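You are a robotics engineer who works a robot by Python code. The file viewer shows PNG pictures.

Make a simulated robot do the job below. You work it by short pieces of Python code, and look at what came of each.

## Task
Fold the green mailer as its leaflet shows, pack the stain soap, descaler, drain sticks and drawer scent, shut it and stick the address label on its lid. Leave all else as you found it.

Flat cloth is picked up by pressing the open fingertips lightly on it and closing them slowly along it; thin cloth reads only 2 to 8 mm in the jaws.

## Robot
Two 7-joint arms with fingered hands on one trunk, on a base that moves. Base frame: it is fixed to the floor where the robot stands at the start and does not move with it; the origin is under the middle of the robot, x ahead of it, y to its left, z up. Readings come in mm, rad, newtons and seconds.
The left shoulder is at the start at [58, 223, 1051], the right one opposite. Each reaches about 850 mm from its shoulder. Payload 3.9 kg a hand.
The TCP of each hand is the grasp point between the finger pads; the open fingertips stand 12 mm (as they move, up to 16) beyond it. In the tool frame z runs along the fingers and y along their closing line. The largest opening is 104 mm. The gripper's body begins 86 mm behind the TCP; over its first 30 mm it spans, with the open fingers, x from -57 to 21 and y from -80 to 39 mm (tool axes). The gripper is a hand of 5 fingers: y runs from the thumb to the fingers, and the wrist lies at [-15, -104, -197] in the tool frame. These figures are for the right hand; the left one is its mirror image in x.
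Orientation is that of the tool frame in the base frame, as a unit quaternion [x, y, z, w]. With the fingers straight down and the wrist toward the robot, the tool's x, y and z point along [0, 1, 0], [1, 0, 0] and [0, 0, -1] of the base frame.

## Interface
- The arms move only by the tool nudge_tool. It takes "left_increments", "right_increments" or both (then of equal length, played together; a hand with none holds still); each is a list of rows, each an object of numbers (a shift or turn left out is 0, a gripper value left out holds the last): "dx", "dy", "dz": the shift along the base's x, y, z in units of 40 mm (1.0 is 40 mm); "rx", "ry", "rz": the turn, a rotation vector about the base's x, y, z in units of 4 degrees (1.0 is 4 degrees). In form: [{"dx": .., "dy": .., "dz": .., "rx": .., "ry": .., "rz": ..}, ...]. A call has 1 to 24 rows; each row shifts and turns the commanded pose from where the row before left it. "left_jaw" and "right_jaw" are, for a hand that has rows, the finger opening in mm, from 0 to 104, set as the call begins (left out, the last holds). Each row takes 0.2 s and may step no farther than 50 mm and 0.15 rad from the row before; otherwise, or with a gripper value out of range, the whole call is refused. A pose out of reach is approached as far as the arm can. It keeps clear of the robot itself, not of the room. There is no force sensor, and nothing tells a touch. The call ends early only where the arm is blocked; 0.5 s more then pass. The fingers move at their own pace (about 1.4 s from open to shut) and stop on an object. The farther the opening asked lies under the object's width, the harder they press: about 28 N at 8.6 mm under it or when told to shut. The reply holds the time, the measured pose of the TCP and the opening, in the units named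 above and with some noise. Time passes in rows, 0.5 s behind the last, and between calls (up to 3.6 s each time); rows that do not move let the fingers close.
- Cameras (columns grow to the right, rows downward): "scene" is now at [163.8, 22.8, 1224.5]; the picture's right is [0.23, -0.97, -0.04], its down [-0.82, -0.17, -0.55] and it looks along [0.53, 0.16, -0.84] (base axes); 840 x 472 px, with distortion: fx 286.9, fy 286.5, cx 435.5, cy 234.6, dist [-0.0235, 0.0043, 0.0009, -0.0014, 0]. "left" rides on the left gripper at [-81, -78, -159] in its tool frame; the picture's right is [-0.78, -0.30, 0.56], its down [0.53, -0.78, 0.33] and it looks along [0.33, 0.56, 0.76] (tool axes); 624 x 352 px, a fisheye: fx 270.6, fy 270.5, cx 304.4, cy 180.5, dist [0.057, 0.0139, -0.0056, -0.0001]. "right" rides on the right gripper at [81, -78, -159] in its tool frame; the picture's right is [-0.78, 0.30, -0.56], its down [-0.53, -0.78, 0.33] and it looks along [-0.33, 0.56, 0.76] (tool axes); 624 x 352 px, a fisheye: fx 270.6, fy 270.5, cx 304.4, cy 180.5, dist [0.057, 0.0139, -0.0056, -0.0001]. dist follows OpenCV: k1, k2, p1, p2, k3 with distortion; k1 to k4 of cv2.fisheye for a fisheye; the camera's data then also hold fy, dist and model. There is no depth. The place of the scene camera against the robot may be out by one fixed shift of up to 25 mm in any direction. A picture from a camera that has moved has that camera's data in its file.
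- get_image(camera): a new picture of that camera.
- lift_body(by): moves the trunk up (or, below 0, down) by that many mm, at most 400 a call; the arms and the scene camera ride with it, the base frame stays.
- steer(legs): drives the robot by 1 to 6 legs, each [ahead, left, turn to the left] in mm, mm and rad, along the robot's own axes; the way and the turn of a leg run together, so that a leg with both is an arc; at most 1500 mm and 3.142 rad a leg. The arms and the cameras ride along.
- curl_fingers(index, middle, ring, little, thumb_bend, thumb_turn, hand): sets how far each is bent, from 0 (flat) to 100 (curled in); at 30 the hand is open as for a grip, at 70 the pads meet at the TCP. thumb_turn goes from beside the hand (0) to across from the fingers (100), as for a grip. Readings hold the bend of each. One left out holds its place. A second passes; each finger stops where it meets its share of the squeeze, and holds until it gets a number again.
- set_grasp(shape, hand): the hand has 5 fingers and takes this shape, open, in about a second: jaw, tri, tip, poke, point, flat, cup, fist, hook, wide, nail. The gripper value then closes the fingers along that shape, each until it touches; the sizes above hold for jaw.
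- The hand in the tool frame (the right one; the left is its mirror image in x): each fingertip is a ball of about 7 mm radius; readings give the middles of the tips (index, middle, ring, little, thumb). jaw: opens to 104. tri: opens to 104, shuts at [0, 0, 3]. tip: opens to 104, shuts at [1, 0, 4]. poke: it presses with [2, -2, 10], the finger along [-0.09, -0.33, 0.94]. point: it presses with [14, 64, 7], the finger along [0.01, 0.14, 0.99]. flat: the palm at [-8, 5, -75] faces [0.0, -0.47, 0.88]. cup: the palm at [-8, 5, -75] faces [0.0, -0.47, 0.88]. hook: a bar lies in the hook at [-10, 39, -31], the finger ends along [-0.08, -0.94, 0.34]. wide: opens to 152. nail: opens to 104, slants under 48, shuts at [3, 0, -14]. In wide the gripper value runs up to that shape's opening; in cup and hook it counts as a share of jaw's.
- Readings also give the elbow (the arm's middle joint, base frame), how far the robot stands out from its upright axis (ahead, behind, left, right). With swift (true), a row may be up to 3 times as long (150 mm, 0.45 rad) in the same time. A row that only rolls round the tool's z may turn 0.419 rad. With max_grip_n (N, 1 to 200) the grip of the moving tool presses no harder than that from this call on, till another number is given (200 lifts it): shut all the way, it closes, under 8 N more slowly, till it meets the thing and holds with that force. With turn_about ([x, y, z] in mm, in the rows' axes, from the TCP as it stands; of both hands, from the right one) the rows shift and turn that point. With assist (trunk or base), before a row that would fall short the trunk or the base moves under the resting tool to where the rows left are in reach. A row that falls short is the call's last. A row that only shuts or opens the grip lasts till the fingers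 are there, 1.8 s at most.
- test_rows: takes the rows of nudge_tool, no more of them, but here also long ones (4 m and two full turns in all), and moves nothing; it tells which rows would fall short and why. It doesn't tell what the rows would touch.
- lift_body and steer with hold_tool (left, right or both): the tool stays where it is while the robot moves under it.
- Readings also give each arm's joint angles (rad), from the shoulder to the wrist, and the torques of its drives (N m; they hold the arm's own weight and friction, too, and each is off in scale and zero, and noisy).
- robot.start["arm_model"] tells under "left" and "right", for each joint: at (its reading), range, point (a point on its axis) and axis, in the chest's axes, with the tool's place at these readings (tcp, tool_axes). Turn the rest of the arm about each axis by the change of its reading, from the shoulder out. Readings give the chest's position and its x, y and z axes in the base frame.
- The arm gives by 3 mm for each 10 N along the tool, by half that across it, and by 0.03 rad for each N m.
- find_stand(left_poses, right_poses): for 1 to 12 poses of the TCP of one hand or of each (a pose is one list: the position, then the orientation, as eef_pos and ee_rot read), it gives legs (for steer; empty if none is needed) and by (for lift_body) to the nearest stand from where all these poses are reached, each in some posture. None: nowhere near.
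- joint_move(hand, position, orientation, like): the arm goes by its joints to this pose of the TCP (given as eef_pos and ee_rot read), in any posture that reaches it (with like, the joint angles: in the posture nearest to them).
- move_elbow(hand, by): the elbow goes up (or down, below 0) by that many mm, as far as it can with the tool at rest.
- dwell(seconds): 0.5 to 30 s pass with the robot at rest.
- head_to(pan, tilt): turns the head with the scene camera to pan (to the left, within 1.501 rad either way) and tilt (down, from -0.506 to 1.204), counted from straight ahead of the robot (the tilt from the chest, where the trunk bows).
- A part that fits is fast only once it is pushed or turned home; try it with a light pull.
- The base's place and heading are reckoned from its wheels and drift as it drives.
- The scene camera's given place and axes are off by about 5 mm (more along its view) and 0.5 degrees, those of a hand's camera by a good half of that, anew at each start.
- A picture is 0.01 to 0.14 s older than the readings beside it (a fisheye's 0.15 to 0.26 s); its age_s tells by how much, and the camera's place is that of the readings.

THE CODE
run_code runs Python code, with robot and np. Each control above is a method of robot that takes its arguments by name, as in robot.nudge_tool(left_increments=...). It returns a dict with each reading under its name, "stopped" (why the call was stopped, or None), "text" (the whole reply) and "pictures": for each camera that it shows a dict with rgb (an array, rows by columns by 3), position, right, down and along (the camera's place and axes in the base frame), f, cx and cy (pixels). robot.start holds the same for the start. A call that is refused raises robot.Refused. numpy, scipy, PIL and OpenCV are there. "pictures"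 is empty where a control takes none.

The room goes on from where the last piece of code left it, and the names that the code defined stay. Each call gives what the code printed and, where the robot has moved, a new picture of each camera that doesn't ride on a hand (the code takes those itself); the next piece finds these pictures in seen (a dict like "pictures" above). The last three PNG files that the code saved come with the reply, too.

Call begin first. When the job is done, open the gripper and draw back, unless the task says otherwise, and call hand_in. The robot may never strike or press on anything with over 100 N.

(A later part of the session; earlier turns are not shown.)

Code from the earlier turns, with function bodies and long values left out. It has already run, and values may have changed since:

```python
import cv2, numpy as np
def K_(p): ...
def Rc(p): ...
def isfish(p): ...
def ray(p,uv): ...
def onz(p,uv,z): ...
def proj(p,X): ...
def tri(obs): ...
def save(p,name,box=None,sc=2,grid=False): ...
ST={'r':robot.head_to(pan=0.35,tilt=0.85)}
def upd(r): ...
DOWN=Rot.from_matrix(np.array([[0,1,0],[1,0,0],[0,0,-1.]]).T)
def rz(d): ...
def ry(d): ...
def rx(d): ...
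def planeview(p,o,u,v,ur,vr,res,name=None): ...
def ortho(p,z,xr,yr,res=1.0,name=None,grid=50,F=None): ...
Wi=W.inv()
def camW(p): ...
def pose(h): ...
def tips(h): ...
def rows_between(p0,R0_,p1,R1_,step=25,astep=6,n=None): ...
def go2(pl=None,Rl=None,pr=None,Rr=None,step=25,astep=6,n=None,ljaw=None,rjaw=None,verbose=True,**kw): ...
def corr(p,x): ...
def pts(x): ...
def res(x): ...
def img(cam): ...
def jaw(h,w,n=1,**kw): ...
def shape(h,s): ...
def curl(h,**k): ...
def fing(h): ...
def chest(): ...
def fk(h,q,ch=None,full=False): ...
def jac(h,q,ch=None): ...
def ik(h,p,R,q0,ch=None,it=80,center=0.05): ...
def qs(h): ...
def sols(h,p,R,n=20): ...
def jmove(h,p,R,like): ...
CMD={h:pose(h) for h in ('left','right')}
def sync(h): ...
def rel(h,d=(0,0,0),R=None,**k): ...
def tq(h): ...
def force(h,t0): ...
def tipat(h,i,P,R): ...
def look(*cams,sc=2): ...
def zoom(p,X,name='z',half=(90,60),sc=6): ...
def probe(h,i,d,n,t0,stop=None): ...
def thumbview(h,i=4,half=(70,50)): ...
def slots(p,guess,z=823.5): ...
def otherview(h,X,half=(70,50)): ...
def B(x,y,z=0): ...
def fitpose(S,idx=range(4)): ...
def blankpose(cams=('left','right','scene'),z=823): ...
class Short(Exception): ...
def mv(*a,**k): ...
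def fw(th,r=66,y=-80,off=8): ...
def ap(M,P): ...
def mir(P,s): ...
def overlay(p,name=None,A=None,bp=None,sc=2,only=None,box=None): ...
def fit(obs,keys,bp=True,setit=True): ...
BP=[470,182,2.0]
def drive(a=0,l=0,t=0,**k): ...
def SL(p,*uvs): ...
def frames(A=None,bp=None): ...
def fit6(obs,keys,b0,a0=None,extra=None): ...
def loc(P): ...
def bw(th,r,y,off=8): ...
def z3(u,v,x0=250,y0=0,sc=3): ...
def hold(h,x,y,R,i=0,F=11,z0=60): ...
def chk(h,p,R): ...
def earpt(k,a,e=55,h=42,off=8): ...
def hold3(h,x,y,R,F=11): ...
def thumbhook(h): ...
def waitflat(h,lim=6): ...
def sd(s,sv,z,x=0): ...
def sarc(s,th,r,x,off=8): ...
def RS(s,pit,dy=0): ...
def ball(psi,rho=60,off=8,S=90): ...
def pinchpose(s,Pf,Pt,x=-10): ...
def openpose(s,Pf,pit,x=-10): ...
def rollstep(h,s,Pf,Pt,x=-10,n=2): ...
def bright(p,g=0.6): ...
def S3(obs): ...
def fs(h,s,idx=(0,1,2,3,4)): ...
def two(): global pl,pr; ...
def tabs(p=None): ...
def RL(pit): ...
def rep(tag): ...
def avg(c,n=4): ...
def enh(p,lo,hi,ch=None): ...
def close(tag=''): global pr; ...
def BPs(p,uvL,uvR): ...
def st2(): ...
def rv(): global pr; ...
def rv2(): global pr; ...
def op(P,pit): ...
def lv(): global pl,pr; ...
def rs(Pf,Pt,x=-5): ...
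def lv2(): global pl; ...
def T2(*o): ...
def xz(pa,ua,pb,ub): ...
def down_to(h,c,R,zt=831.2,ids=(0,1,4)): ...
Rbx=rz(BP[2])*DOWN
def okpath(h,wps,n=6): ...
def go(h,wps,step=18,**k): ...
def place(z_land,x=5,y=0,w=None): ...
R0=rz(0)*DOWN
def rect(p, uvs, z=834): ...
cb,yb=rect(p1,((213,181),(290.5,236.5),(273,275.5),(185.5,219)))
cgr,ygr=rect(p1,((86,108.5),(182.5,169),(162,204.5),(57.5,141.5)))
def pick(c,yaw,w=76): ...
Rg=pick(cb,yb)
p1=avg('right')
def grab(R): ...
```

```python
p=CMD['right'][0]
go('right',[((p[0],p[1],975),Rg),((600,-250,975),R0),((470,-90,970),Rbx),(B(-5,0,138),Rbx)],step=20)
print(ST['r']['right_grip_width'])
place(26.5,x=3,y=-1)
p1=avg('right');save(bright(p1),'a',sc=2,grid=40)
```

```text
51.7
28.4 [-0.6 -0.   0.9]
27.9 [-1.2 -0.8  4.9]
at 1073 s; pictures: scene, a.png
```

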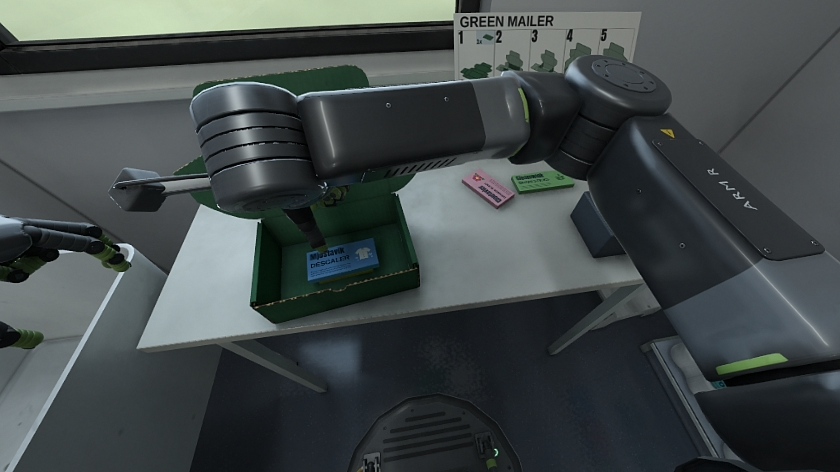

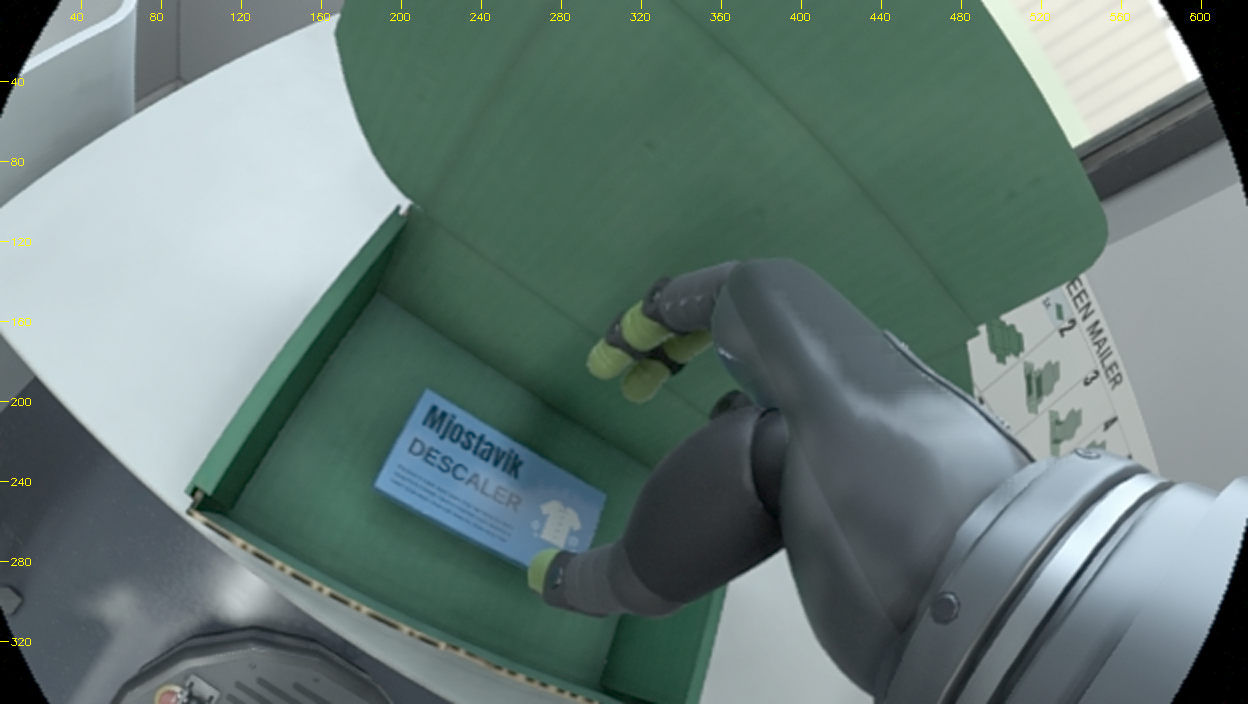

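```python
go('right',[((470,-90,970),Rbx),((620,-270,950),R0)],step=22,rjaw=74)
Rg=pick(cgr,ygr,72)
p1=avg('right');save(bright(p1),'b',box=(40,40,420,352),sc=3,grid=True)
print(onz(p1,(240,165),834))
```

```text
[[675.1, -262.4, 831.8], [676.4, -280.7, 832.0], [589.1, -274.8, 832.4]]
[[ 648.487 -213.945  834.   ]]
at 1083 s; pictures: scene, b.png
```

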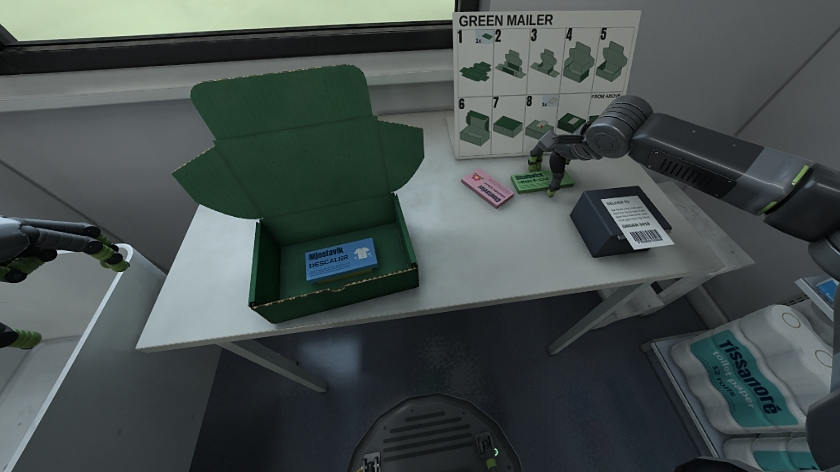

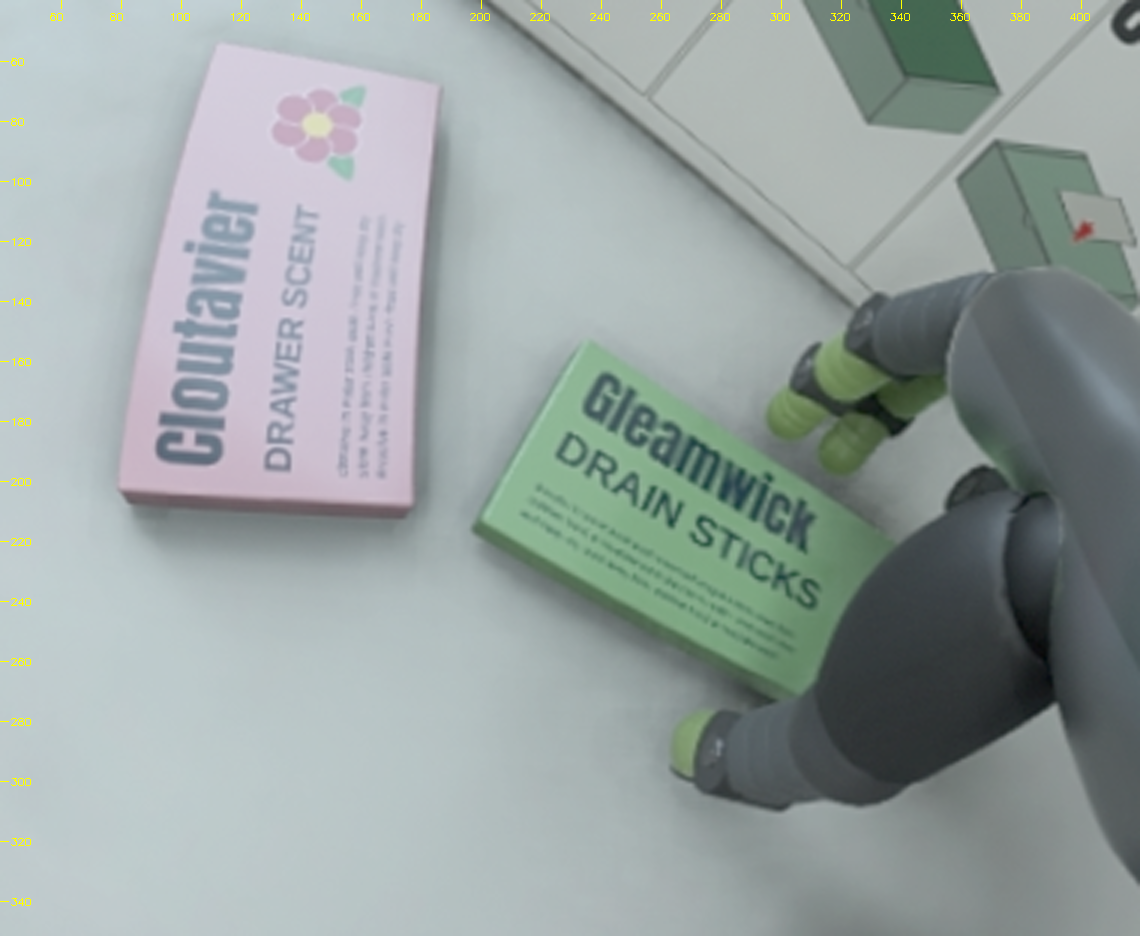

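```python
cp,yp=rect(p1,((112.5,53.5),(187,68),(177,207.5),(79.5,202)))
grab(Rg)
if 40<ST['r']['right_grip_width']<56:
    p=CMD['right'][0]
    go('right',[((p[0],p[1],965),Rg),((590,-180,970),R0),((470,-90,970),Rbx),(B(-5,0,138),Rbx)],step=20)
    print(ST['r']['right_grip_width'])
    place(40,x=3,y=-1)
    p1=avg('right');save(bright(p1),'b',sc=2,grid=40)
```

```text
[ 628.8 -143.7  834. ] yaw 32.9 L 55.6 W 106.3
44.4 [[662.6, -262.2, 829.2], [663.2, -280.3, 830.5], [600.1, -274.5, 830.5]] [ 1.   0.  -1.3]
44.5
44.3
41.4 [ 0.2 -0.2  0.6]
41.7 [ 0.  -0.3  3.8]
at 1106 s; pictures: scene, a.png, b.png
```

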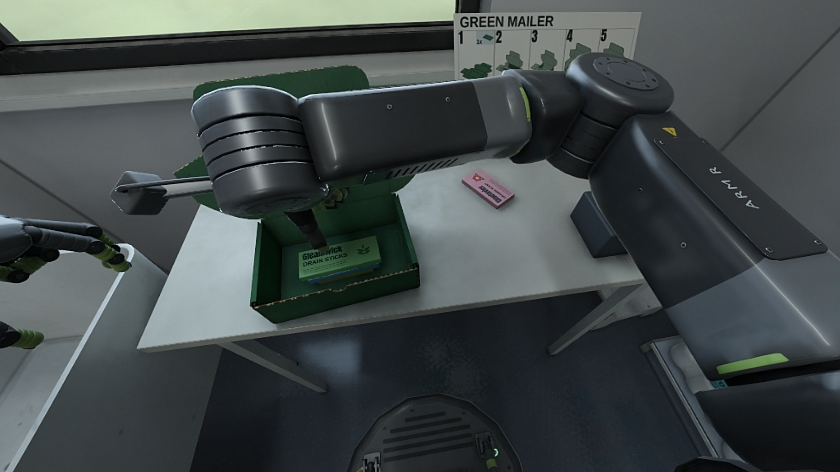

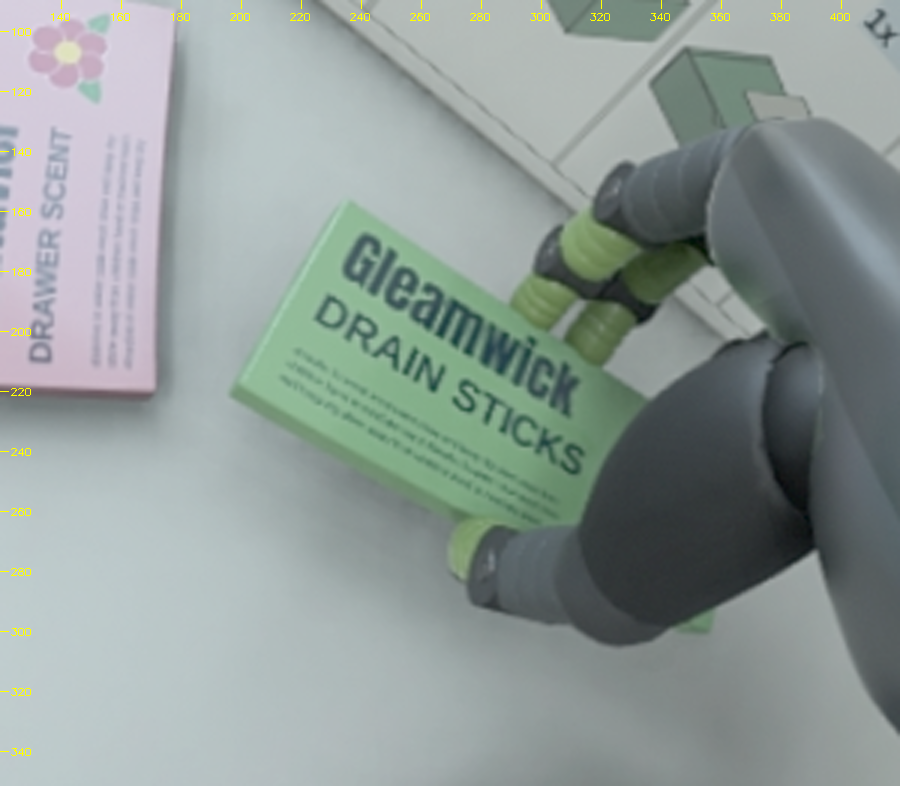

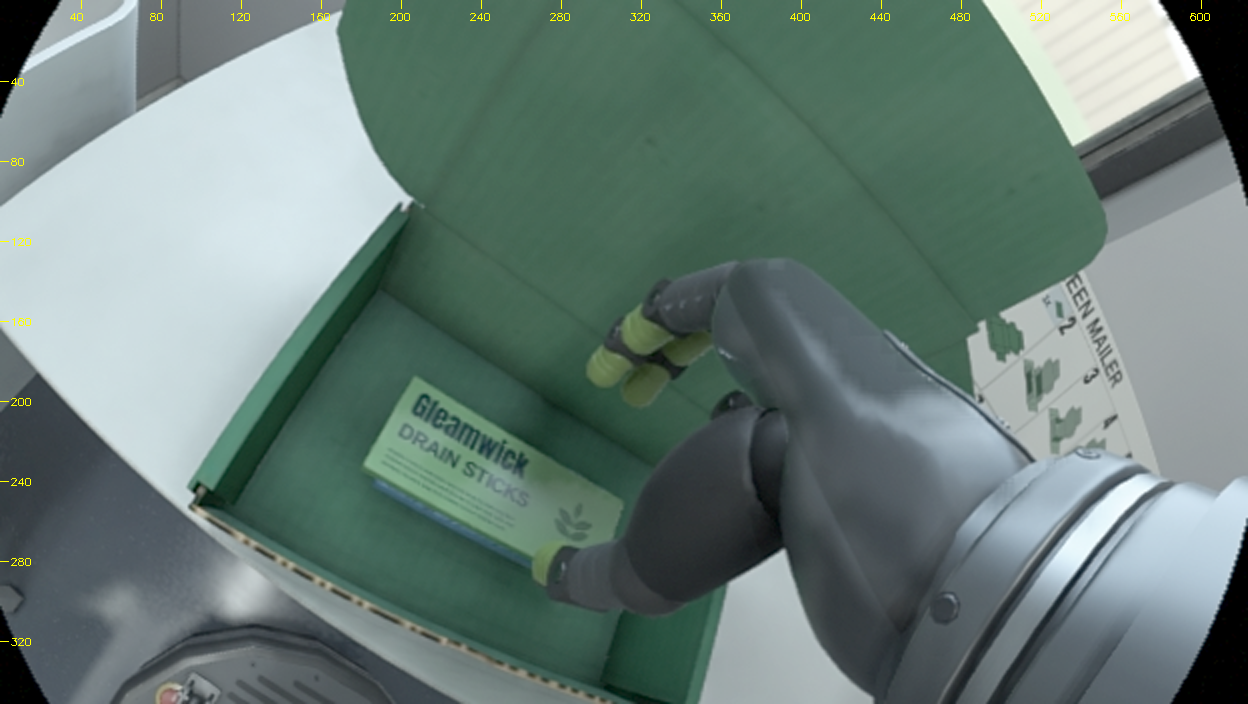

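```python
Rm=rz(-57)*DOWN
chk('right',(629,-144,834),Rm)
go('right',[((470,-90,970),Rbx),((590,-170,965),rz(-20)*DOWN),((629,-150,950),Rm)],step=20,rjaw=78)
Rg=pick(cp,yp-90,78)
p1=avg('right');save(bright(p1),'b',box=(120,90,420,352),sc=3,grid=True)
```

```text
ik [ 1.6   0.52 -1.74  1.54  0.95 -1.67  2.06] e 0.0 m 0.34 elbow [ 391. -309. 1093.] wrist [ 559.  -65. 1031.]
[[661.7, -174.3, 831.3], [647.2, -183.6, 831.7], [603.1, -102.5, 832.1]]
at 1117 s; pictures: scene, b.png
```

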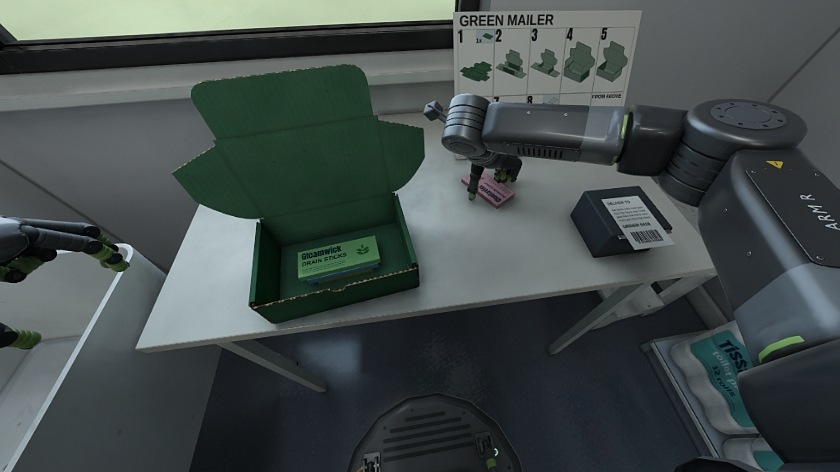

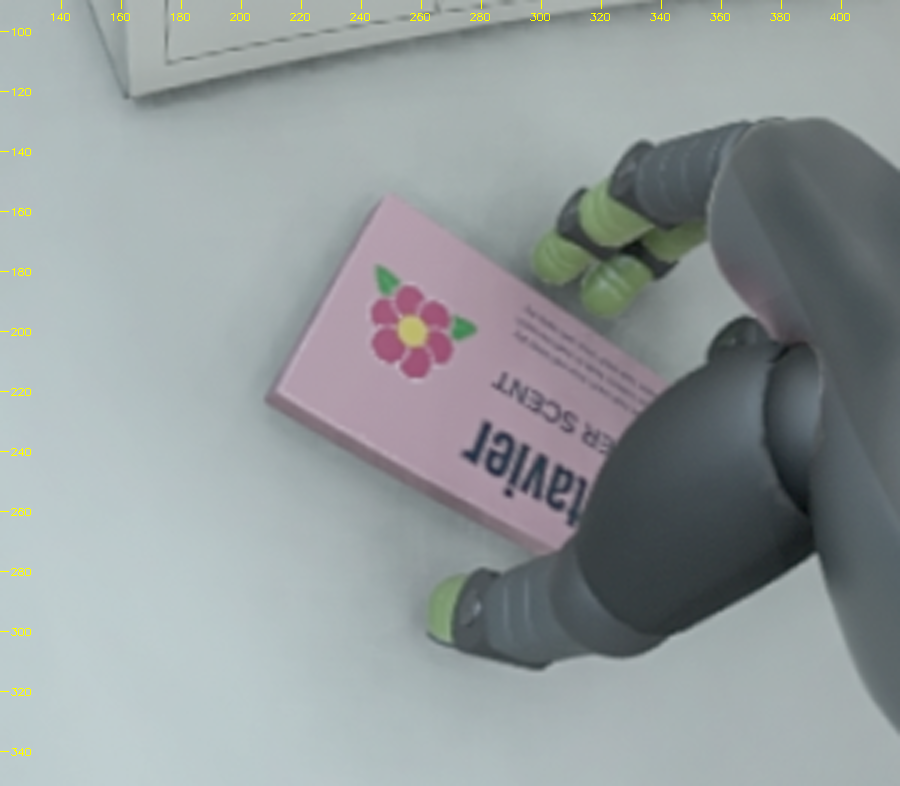

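```python
C=np.array([onz(p1,a,834)[0] for a in ((249.5,154.5),(212,219),(300,271))]);Ct=Rg.inv().apply(C-pose('right')[0]);print(Ct.round(1))
dy=(Ct[0,1]+Ct[1,1])/2;dx=(Ct[0,0]+Ct[1,0])/2-53+2;print(dx,dy)
rel('right',Rg.apply([dx,dy,0]),v=False)
grab(Rg)
if 46<ST['r']['right_grip_width']<60:
    p=CMD['right'][0]
    go('right',[((p[0],p[1]-10,950),Rg),((580,-180,970),rz(-15)*DOWN),((470,-90,970),Rbx),(B(-5,0,138),Rbx)],step=20)
    print(ST['r']['right_grip_width'])
    place(53,x=3,y=-1)
    p1=avg('right');save(bright(p1),'b',sc=2,grid=40)
```

```text
[[ 58.9  26.8   1.4]
 [ 59.8 -28.    1.4]
 [ -9.5 -29.6   1.4]]
8.32663135674754 -0.5772164944760618
51.0 [[659.0, -157.3, 830.1], [645.7, -166.7, 830.4], [616.1, -106.2, 831.2]] [ 0.6 -0.2 -0.7]
50.7
50.9
55.4 [ 1.1 -0.2  1.4]
55.0 [ 1. -1.  6.]
at 1140 s; pictures: scene, a.png, b.png
```

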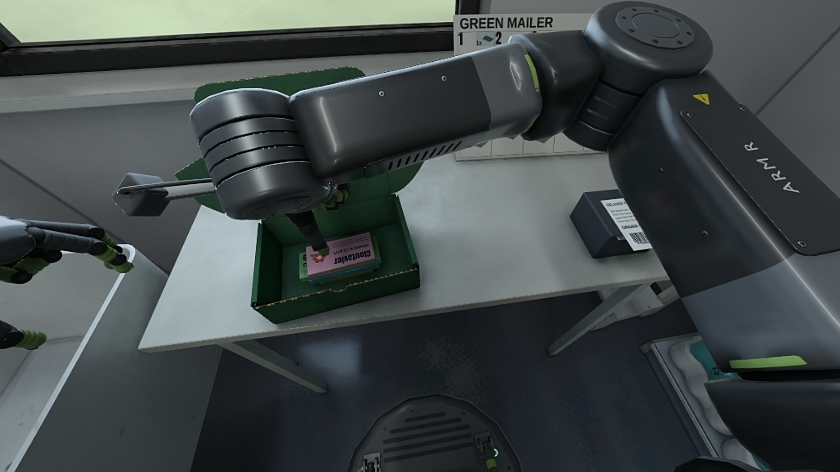

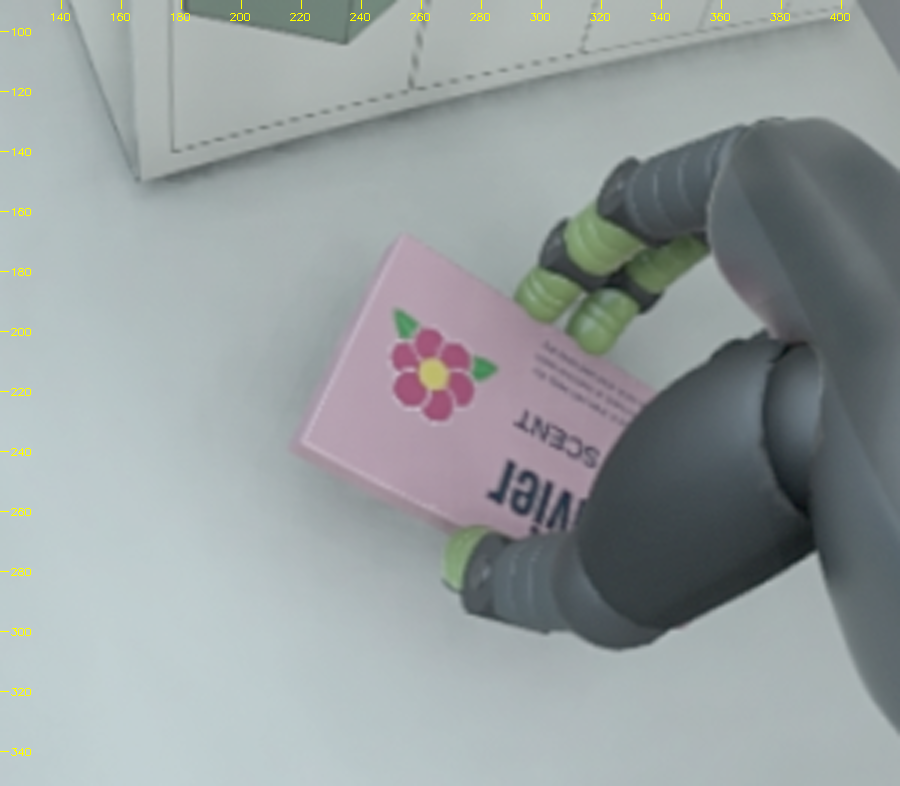

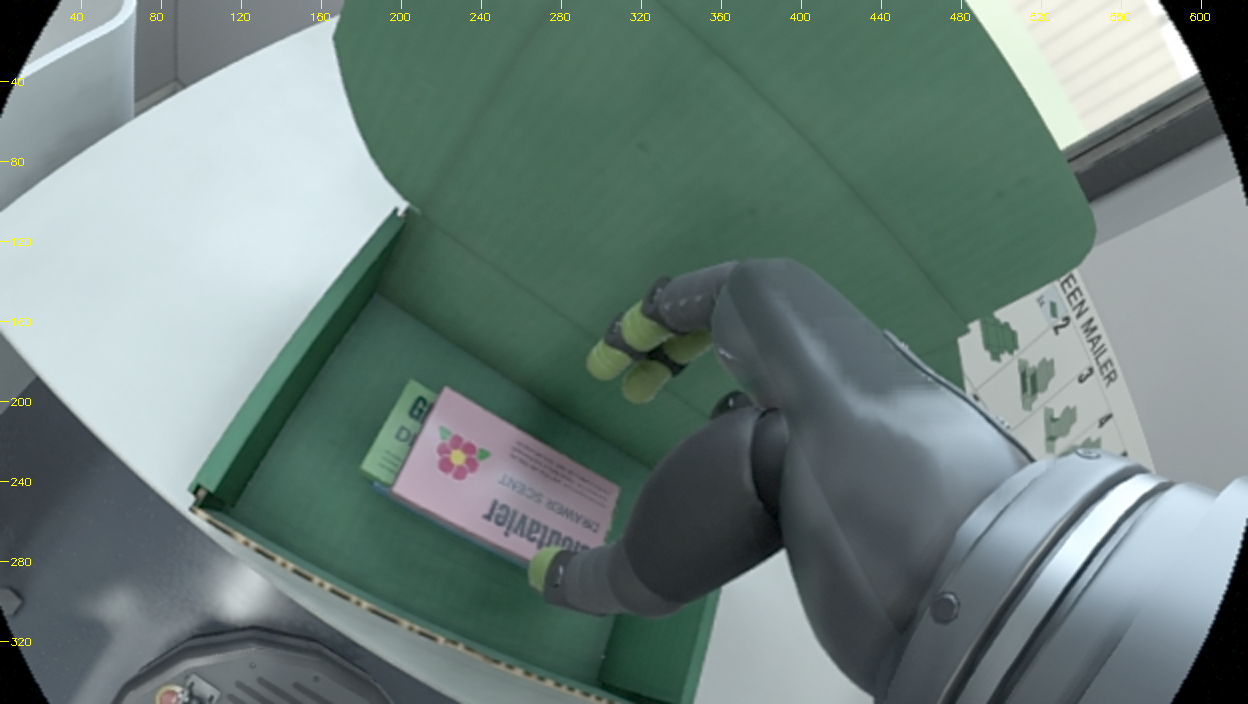

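```python
go('right',[((470,-90,985),rz(40)*DOWN),((560,-150,1000),rz(85)*DOWN)],step=20)
shape('right','point');curl('right',index=0)
shape('left','jaw');jaw('left',0,5)
Rh=rz(BP[2]-60)*DOWN
go('left',[(B(-25,60,150),Rh)],step=20);upd(robot.dwell(seconds=1))
print(ST['r']['right_fingertips'][0])
ps=avg('scene',3);pr=avg('right');pl=avg('left')
save(bright(ps),'a',box=(160,50,460,340),sc=4,grid=True);save(bright(pr),'b',sc=2,grid=40);save(bright(pl),'c',sc=2,grid=40)
```

```text
[11.6, 96.5, -24.7]
at 1160 s; pictures: scene, a.png, b.png, c.png
```

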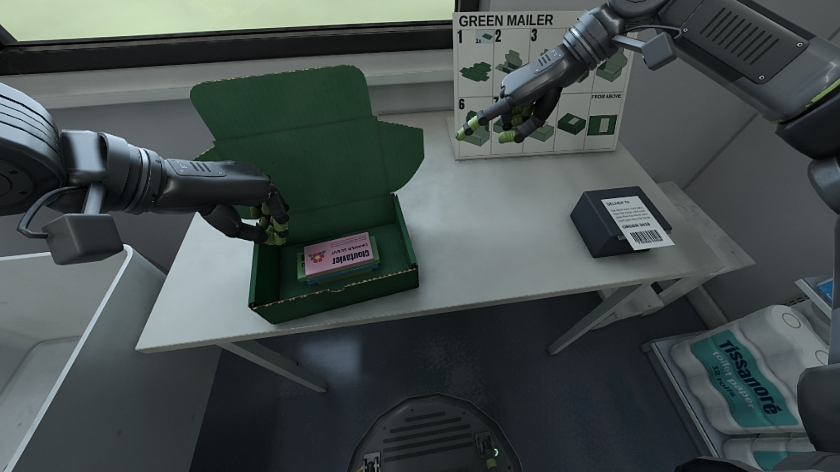

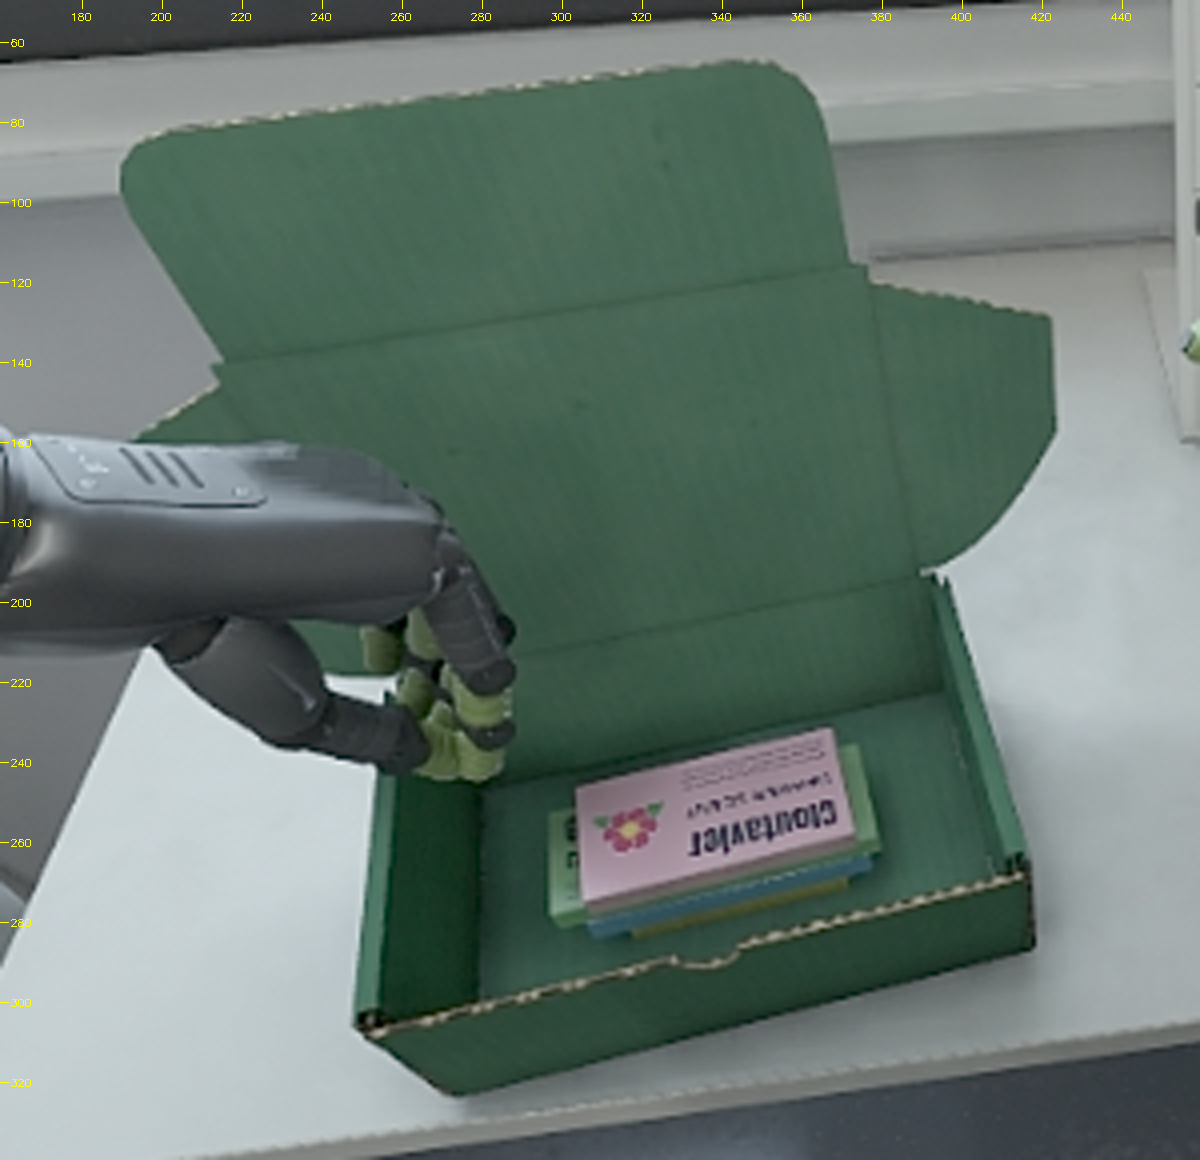

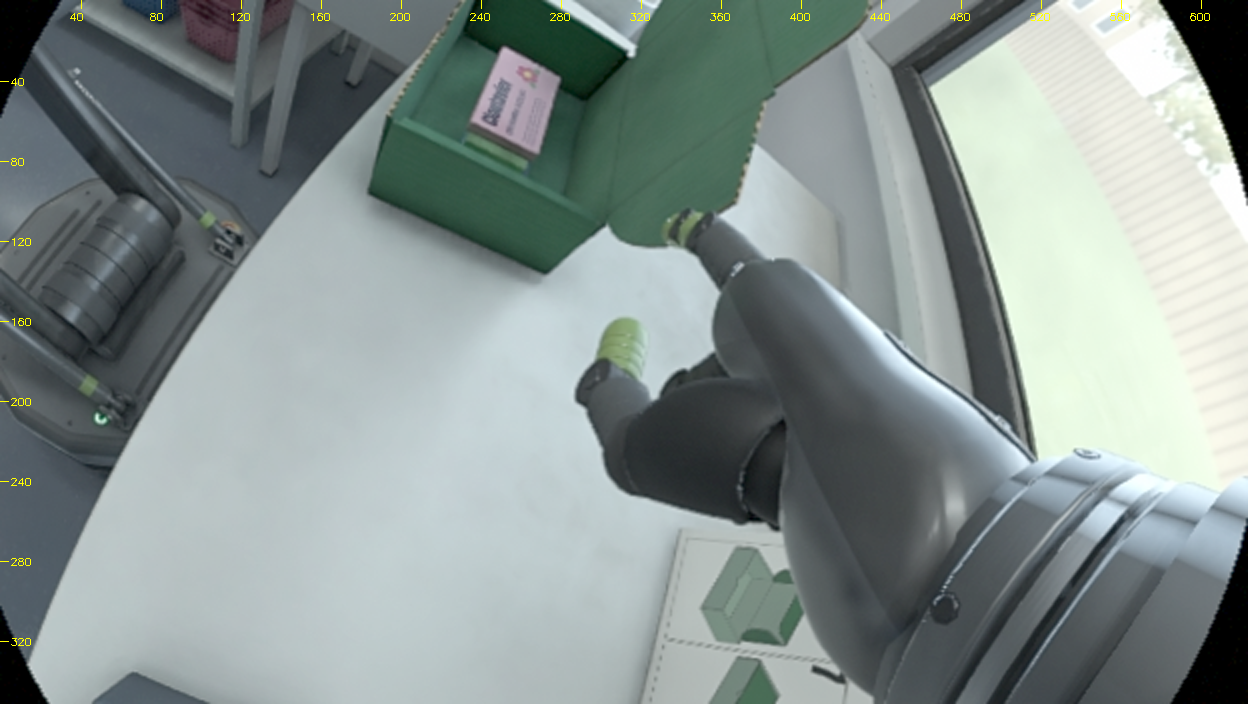

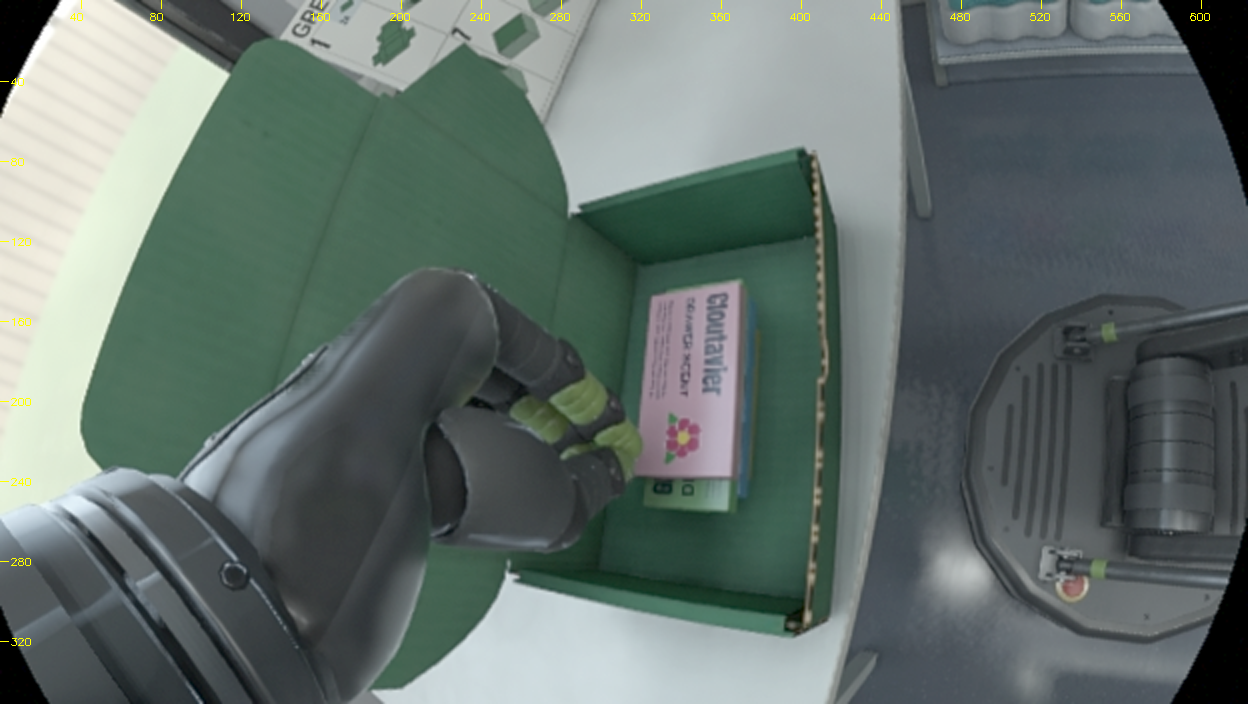

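```python
def L3(*o):
    r=tri(list(o));return loc(r[0]).round(1).tolist(),r[1]
print(BPs(ps,(273,323),(418,286)))
print('lid hinge R',L3((ps,(389.5,192.5)),(pl,(284,107.5)),(pr,(304,112.5))))
print('lid top R',L3((ps,(376,115.5)),(pl,(195,46)),(pr,(387,47))))
print('DR tip',L3((ps,(422,128.5)),(pl,(232,21.5)),(pr,(367.5,102))))
print('side wall rear top R',L3((ps,(395.5,194)),(pl,(289.5,103))),'L',L3((ps,(256,222)),(pl,(258,291))))
print('pink',L3((ps,(303.5,246)),(pl,(317,238))),L3((ps,(367.5,231.5)),(pl,(325.5,147))),L3((ps,(373.5,257.5)),(pl,(370,140))),L3((ps,(306.5,274.5)),(pl,(367,238.5))))
print('front top',L3((ps,(415.5,268.5)),(pl,(407,77))),L3((ps,(252,308)),(pl,(402,313))))
print('outer R bottom',loc(onz(pr,(184,96),822)),loc(onz(pr,(273,136.5),822)))
```

```text
([np.float64(469.8), np.float64(168.9), np.float64(7.8)], np.float64(242.06512670859416))
lid hinge R ([87.1, -115.3, 74.6], [3.6, 2.7, 1.8])
lid top R ([97.0, -112.0, 224.2], [1.0, 3.2, 2.5])
DR tip ([94.3, -180.3, 193.0], [1.0, 1.2, 1.0])
side wall rear top R ([76.4, -121.2, 77.7], [0.4, 0.4]) L ([76.5, 120.2, 77.6], [1.1, 1.1])
pink ([25.2, 52.7, 50.9], [0.5, 0.5]) ([25.8, -57.5, 52.8], [0.7, 0.7]) ([-31.0, -58.7, 51.8], [0.0, 0.0]) ([-32.2, 50.5, 48.9], [1.1, 1.1])
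front top ([-82.3, -118.6, 73.2], [0.3, 0.3]) ([-81.5, 116.4, 75.8], [0.3, 0.3])
outer R bottom [[ -75.67 -123.67    0.  ]] [[  77.521 -123.446    0.   ]]
at 1160 s; pictures: none, as the robot has not moved
```

```python
BP[:]=[469.5,168.3,8.0]
def presshold(h,x,y,R,z0=74,F=13):
    go(h,[(B(x,y,125),R),(B(x,y,z0),R)],step=12);upd(robot.dwell(seconds=0.5));t=tq(h)
    for k in range(14):
        rel(h,(0,0,-2.5),v=False);f=force(h,t)
        if f[2]>F: break
    print(h,'holds',loc(tips(h))[[0,1,4]].round(0).tolist(),f.round(1));return t
t0=presshold('left',-5,0,Rh)
def dpt(s,al,hx=89,d=44,z=124,off=8.5):
    a=np.radians(al);u=np.array([-np.sin(a),s*np.cos(a)]);n=np.array([np.cos(a),s*np.sin(a)])
    P=np.array([hx,s*111.])+d*u+off*n;return B(P[0],P[1],z)
def dR(s,yaw,pit=8): return rz(BP[2]-s*yaw)*ry(pit)*DOWN
w=[tipat('right',0,B(118,-215,150),dR(-1,102)),tipat('right',0,dpt(-1,0,off=17),dR(-1,102))]
print(okpath('right',w));go('right',w,step=14);upd(robot.dwell(seconds=0.6))
print(loc(tips('right'))[0],Wi.apply(ST['r']['right_elbow']))
ps=avg('scene',2);pr=avg('right');save(bright(ps),'a',box=(260,50,560,340),sc=3,grid=True);save(bright(pr),'b',box=(200,0,500,220),sc=4,grid=True)
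```

```text
left holds [[-4.0, -10.0, 60.0], [8.0, 3.0, 61.0], [-2.0, -2.0, 64.0]] [-0.5  1.9 14.4]
(np.True_, np.float64(0.0), np.float64(0.27))
[ 104.104 -153.228  122.221] [ 409.412 -265.599 1114.9  ]
at 1171 s; pictures: scene, a.png, b.png
```

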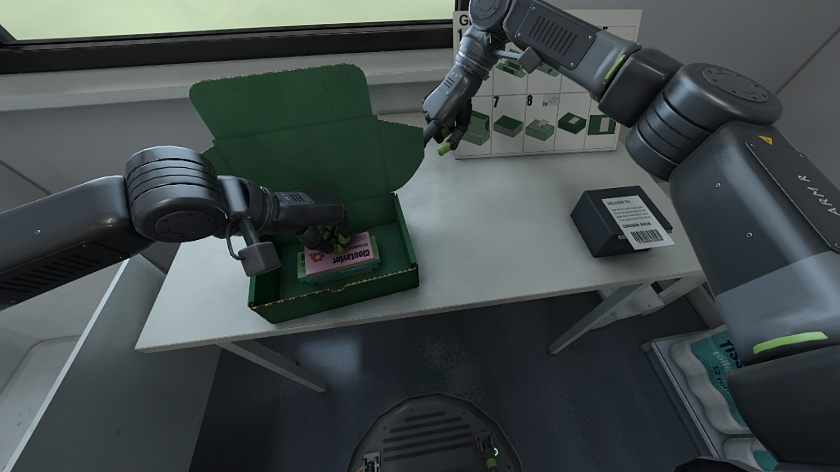

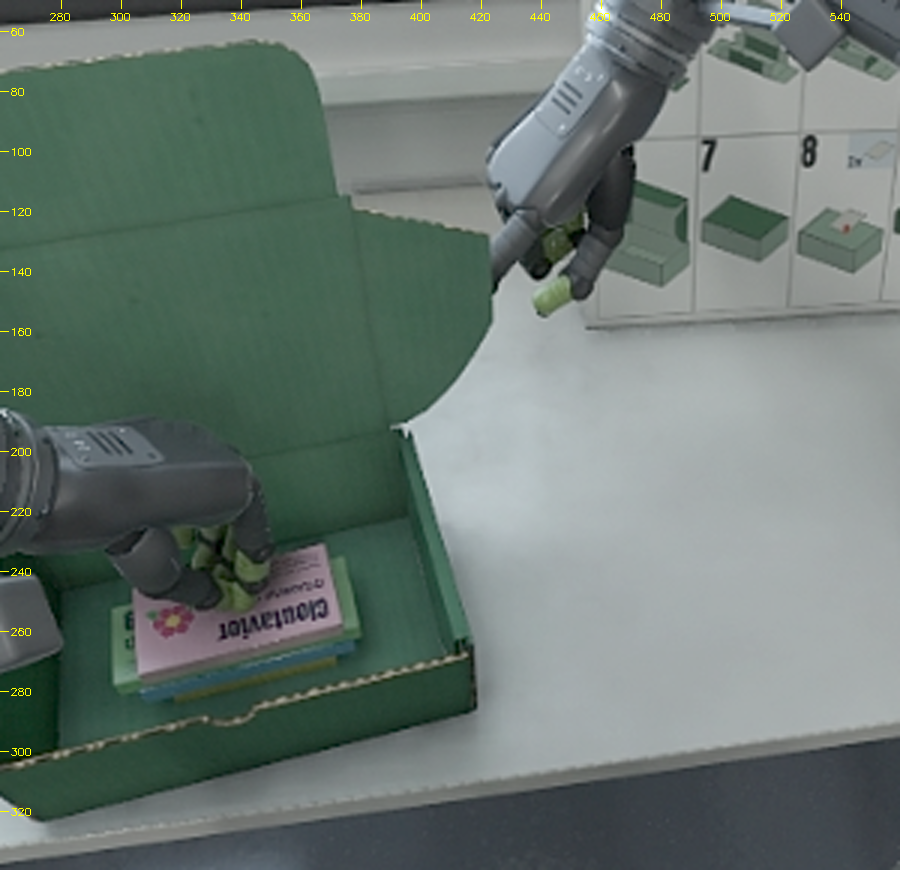

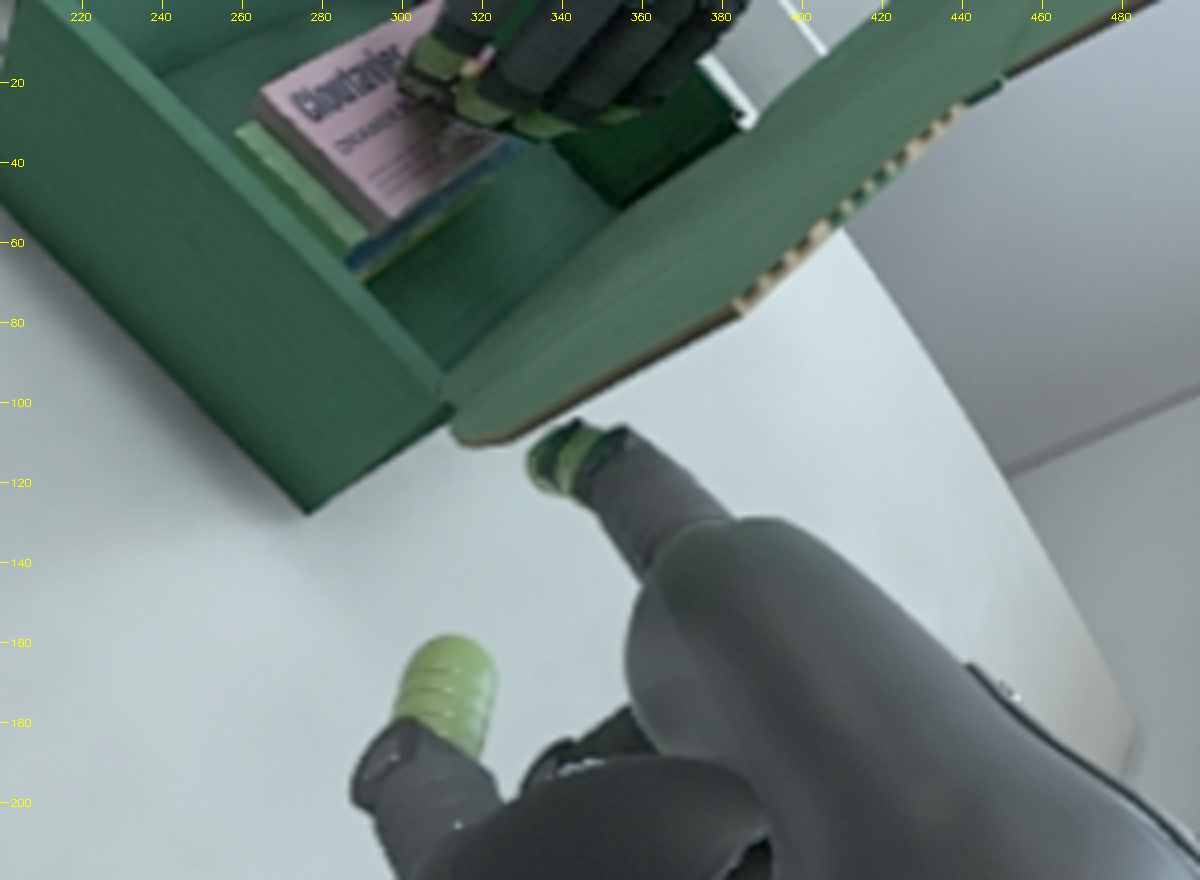

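```python
def sweep(h,s,seq):
    w=[tipat(h,0,dpt(s,al,hx),dR(s,yaw)) for al,hx,yaw in seq];go(h,w,step=6);upd(robot.dwell(seconds=0.5));print(loc(tips(h))[0].round(0),loc(dpt(s,*seq[-1][:2])).round(0),ST['r'][h+'_fingertips'][0])
sweep('right',-1,[(0,89,102),(18,86,101),(36,82,99),(54,80,97),(70,81,95)])
ps=avg('scene',2);pr=avg('right');save(bright(ps),'a',box=(180,50,500,340),sc=3,grid=True);save(bright(pr),'b',box=(200,0,500,220),sc=4,grid=True)
```

```text
[  41. -134.  122.] [  43. -134.  124.] [15.0, 96.2, -25.3]
at 1175 s; pictures: scene, a.png, b.png
```

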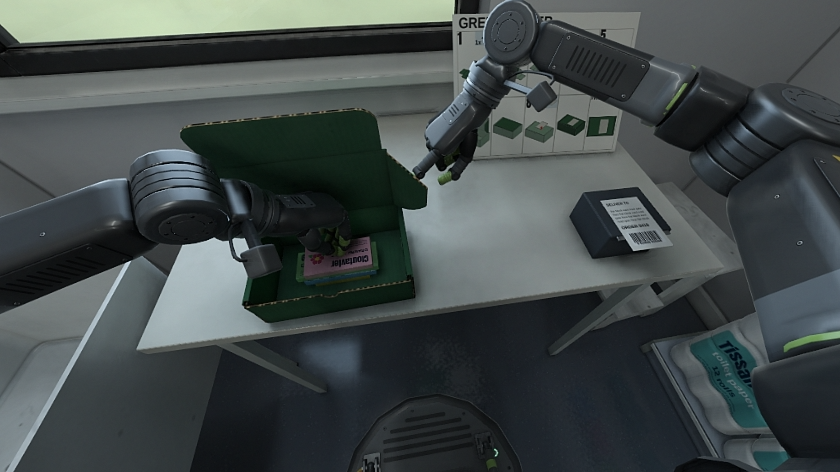

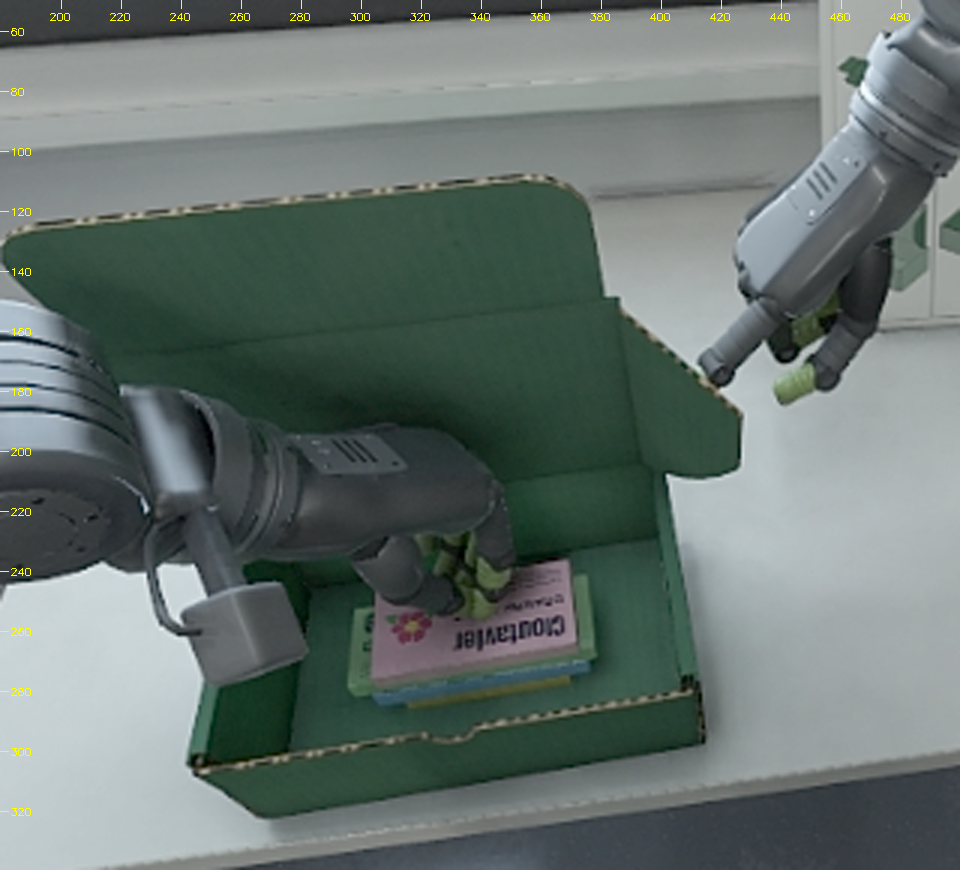

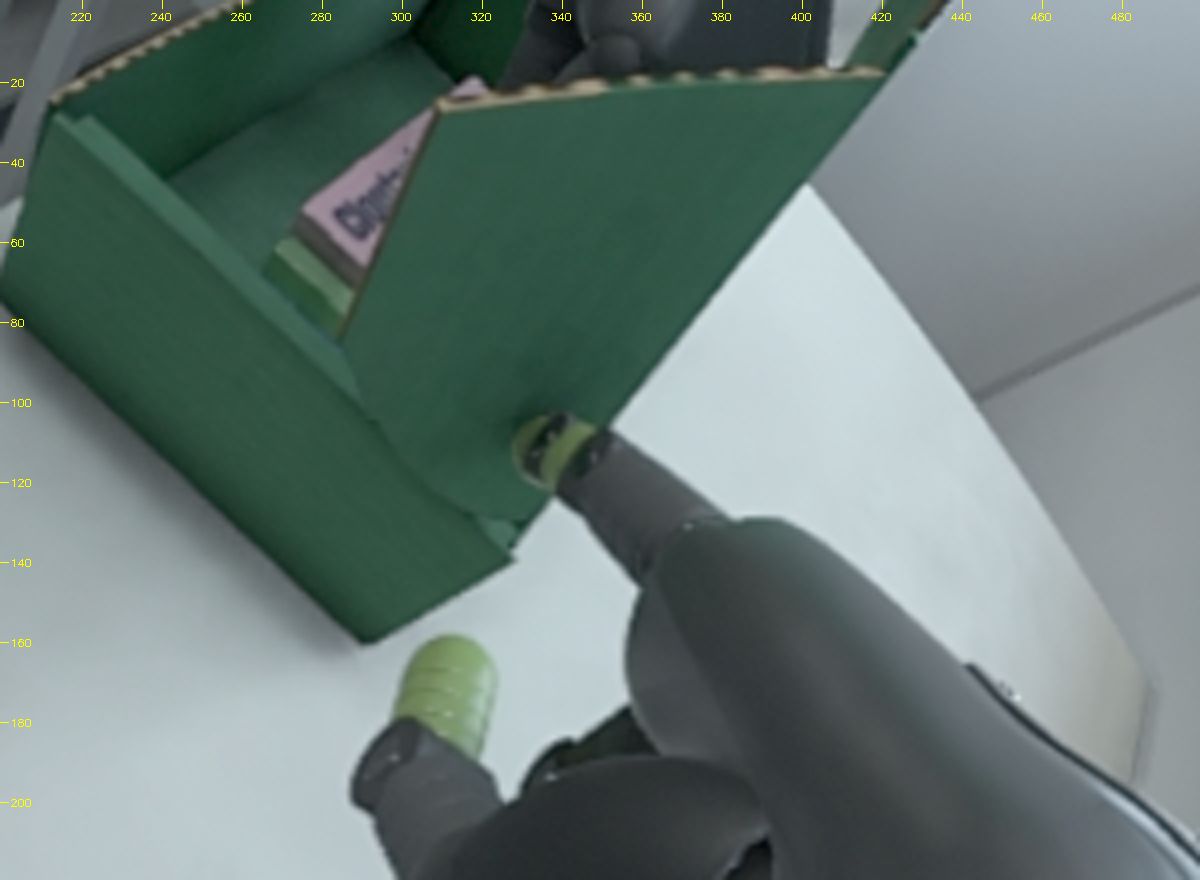

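```python
r_=BPs(ps,(267.5,321.8),(414.5,296.5));print(r_);BP[:]=r_[0]
print('lid top R',L3((ps,(386,148.5)),(pr,(428,8))))
print('DR tip',L3((ps,(426.5,187)),(pr,(309.5,25.5))),'DR low',L3((ps,(426,205)),(pr,(285,84))))
print('side wall rear',L3((ps,(401.5,208)),(pr,(324,130))))
print(loc(tips('right'))[0],force('left',t0),loc(tips('left')).round(0))
pl=avg('left');save(bright(pl),'a',sc=2,grid=40)
```

```text
([np.float64(463.8), np.float64(171.1), np.float64(2.6)], np.float64(242.4290593273238))
lid top R ([40.3, -110.3, 223.7], [1.5, 1.5])
DR tip ([0.9, -158.0, 180.2], [0.1, 0.1]) DR low ([14.0, -158.7, 128.9], [0.3, 0.3])
side wall rear ([67.7, -119.9, 75.1], [4.4, 4.4])
[  58.834 -132.571  122.2  ] [-3.508  1.078 14.038] [[ -0. -13.  60.]
 [ 11.  -1.  60.]
 [ 25.   7.  62.]
 [ 39.  14.  74.]
 [  2.  -6.  63.]]
at 1175 s; pictures: a.png
```

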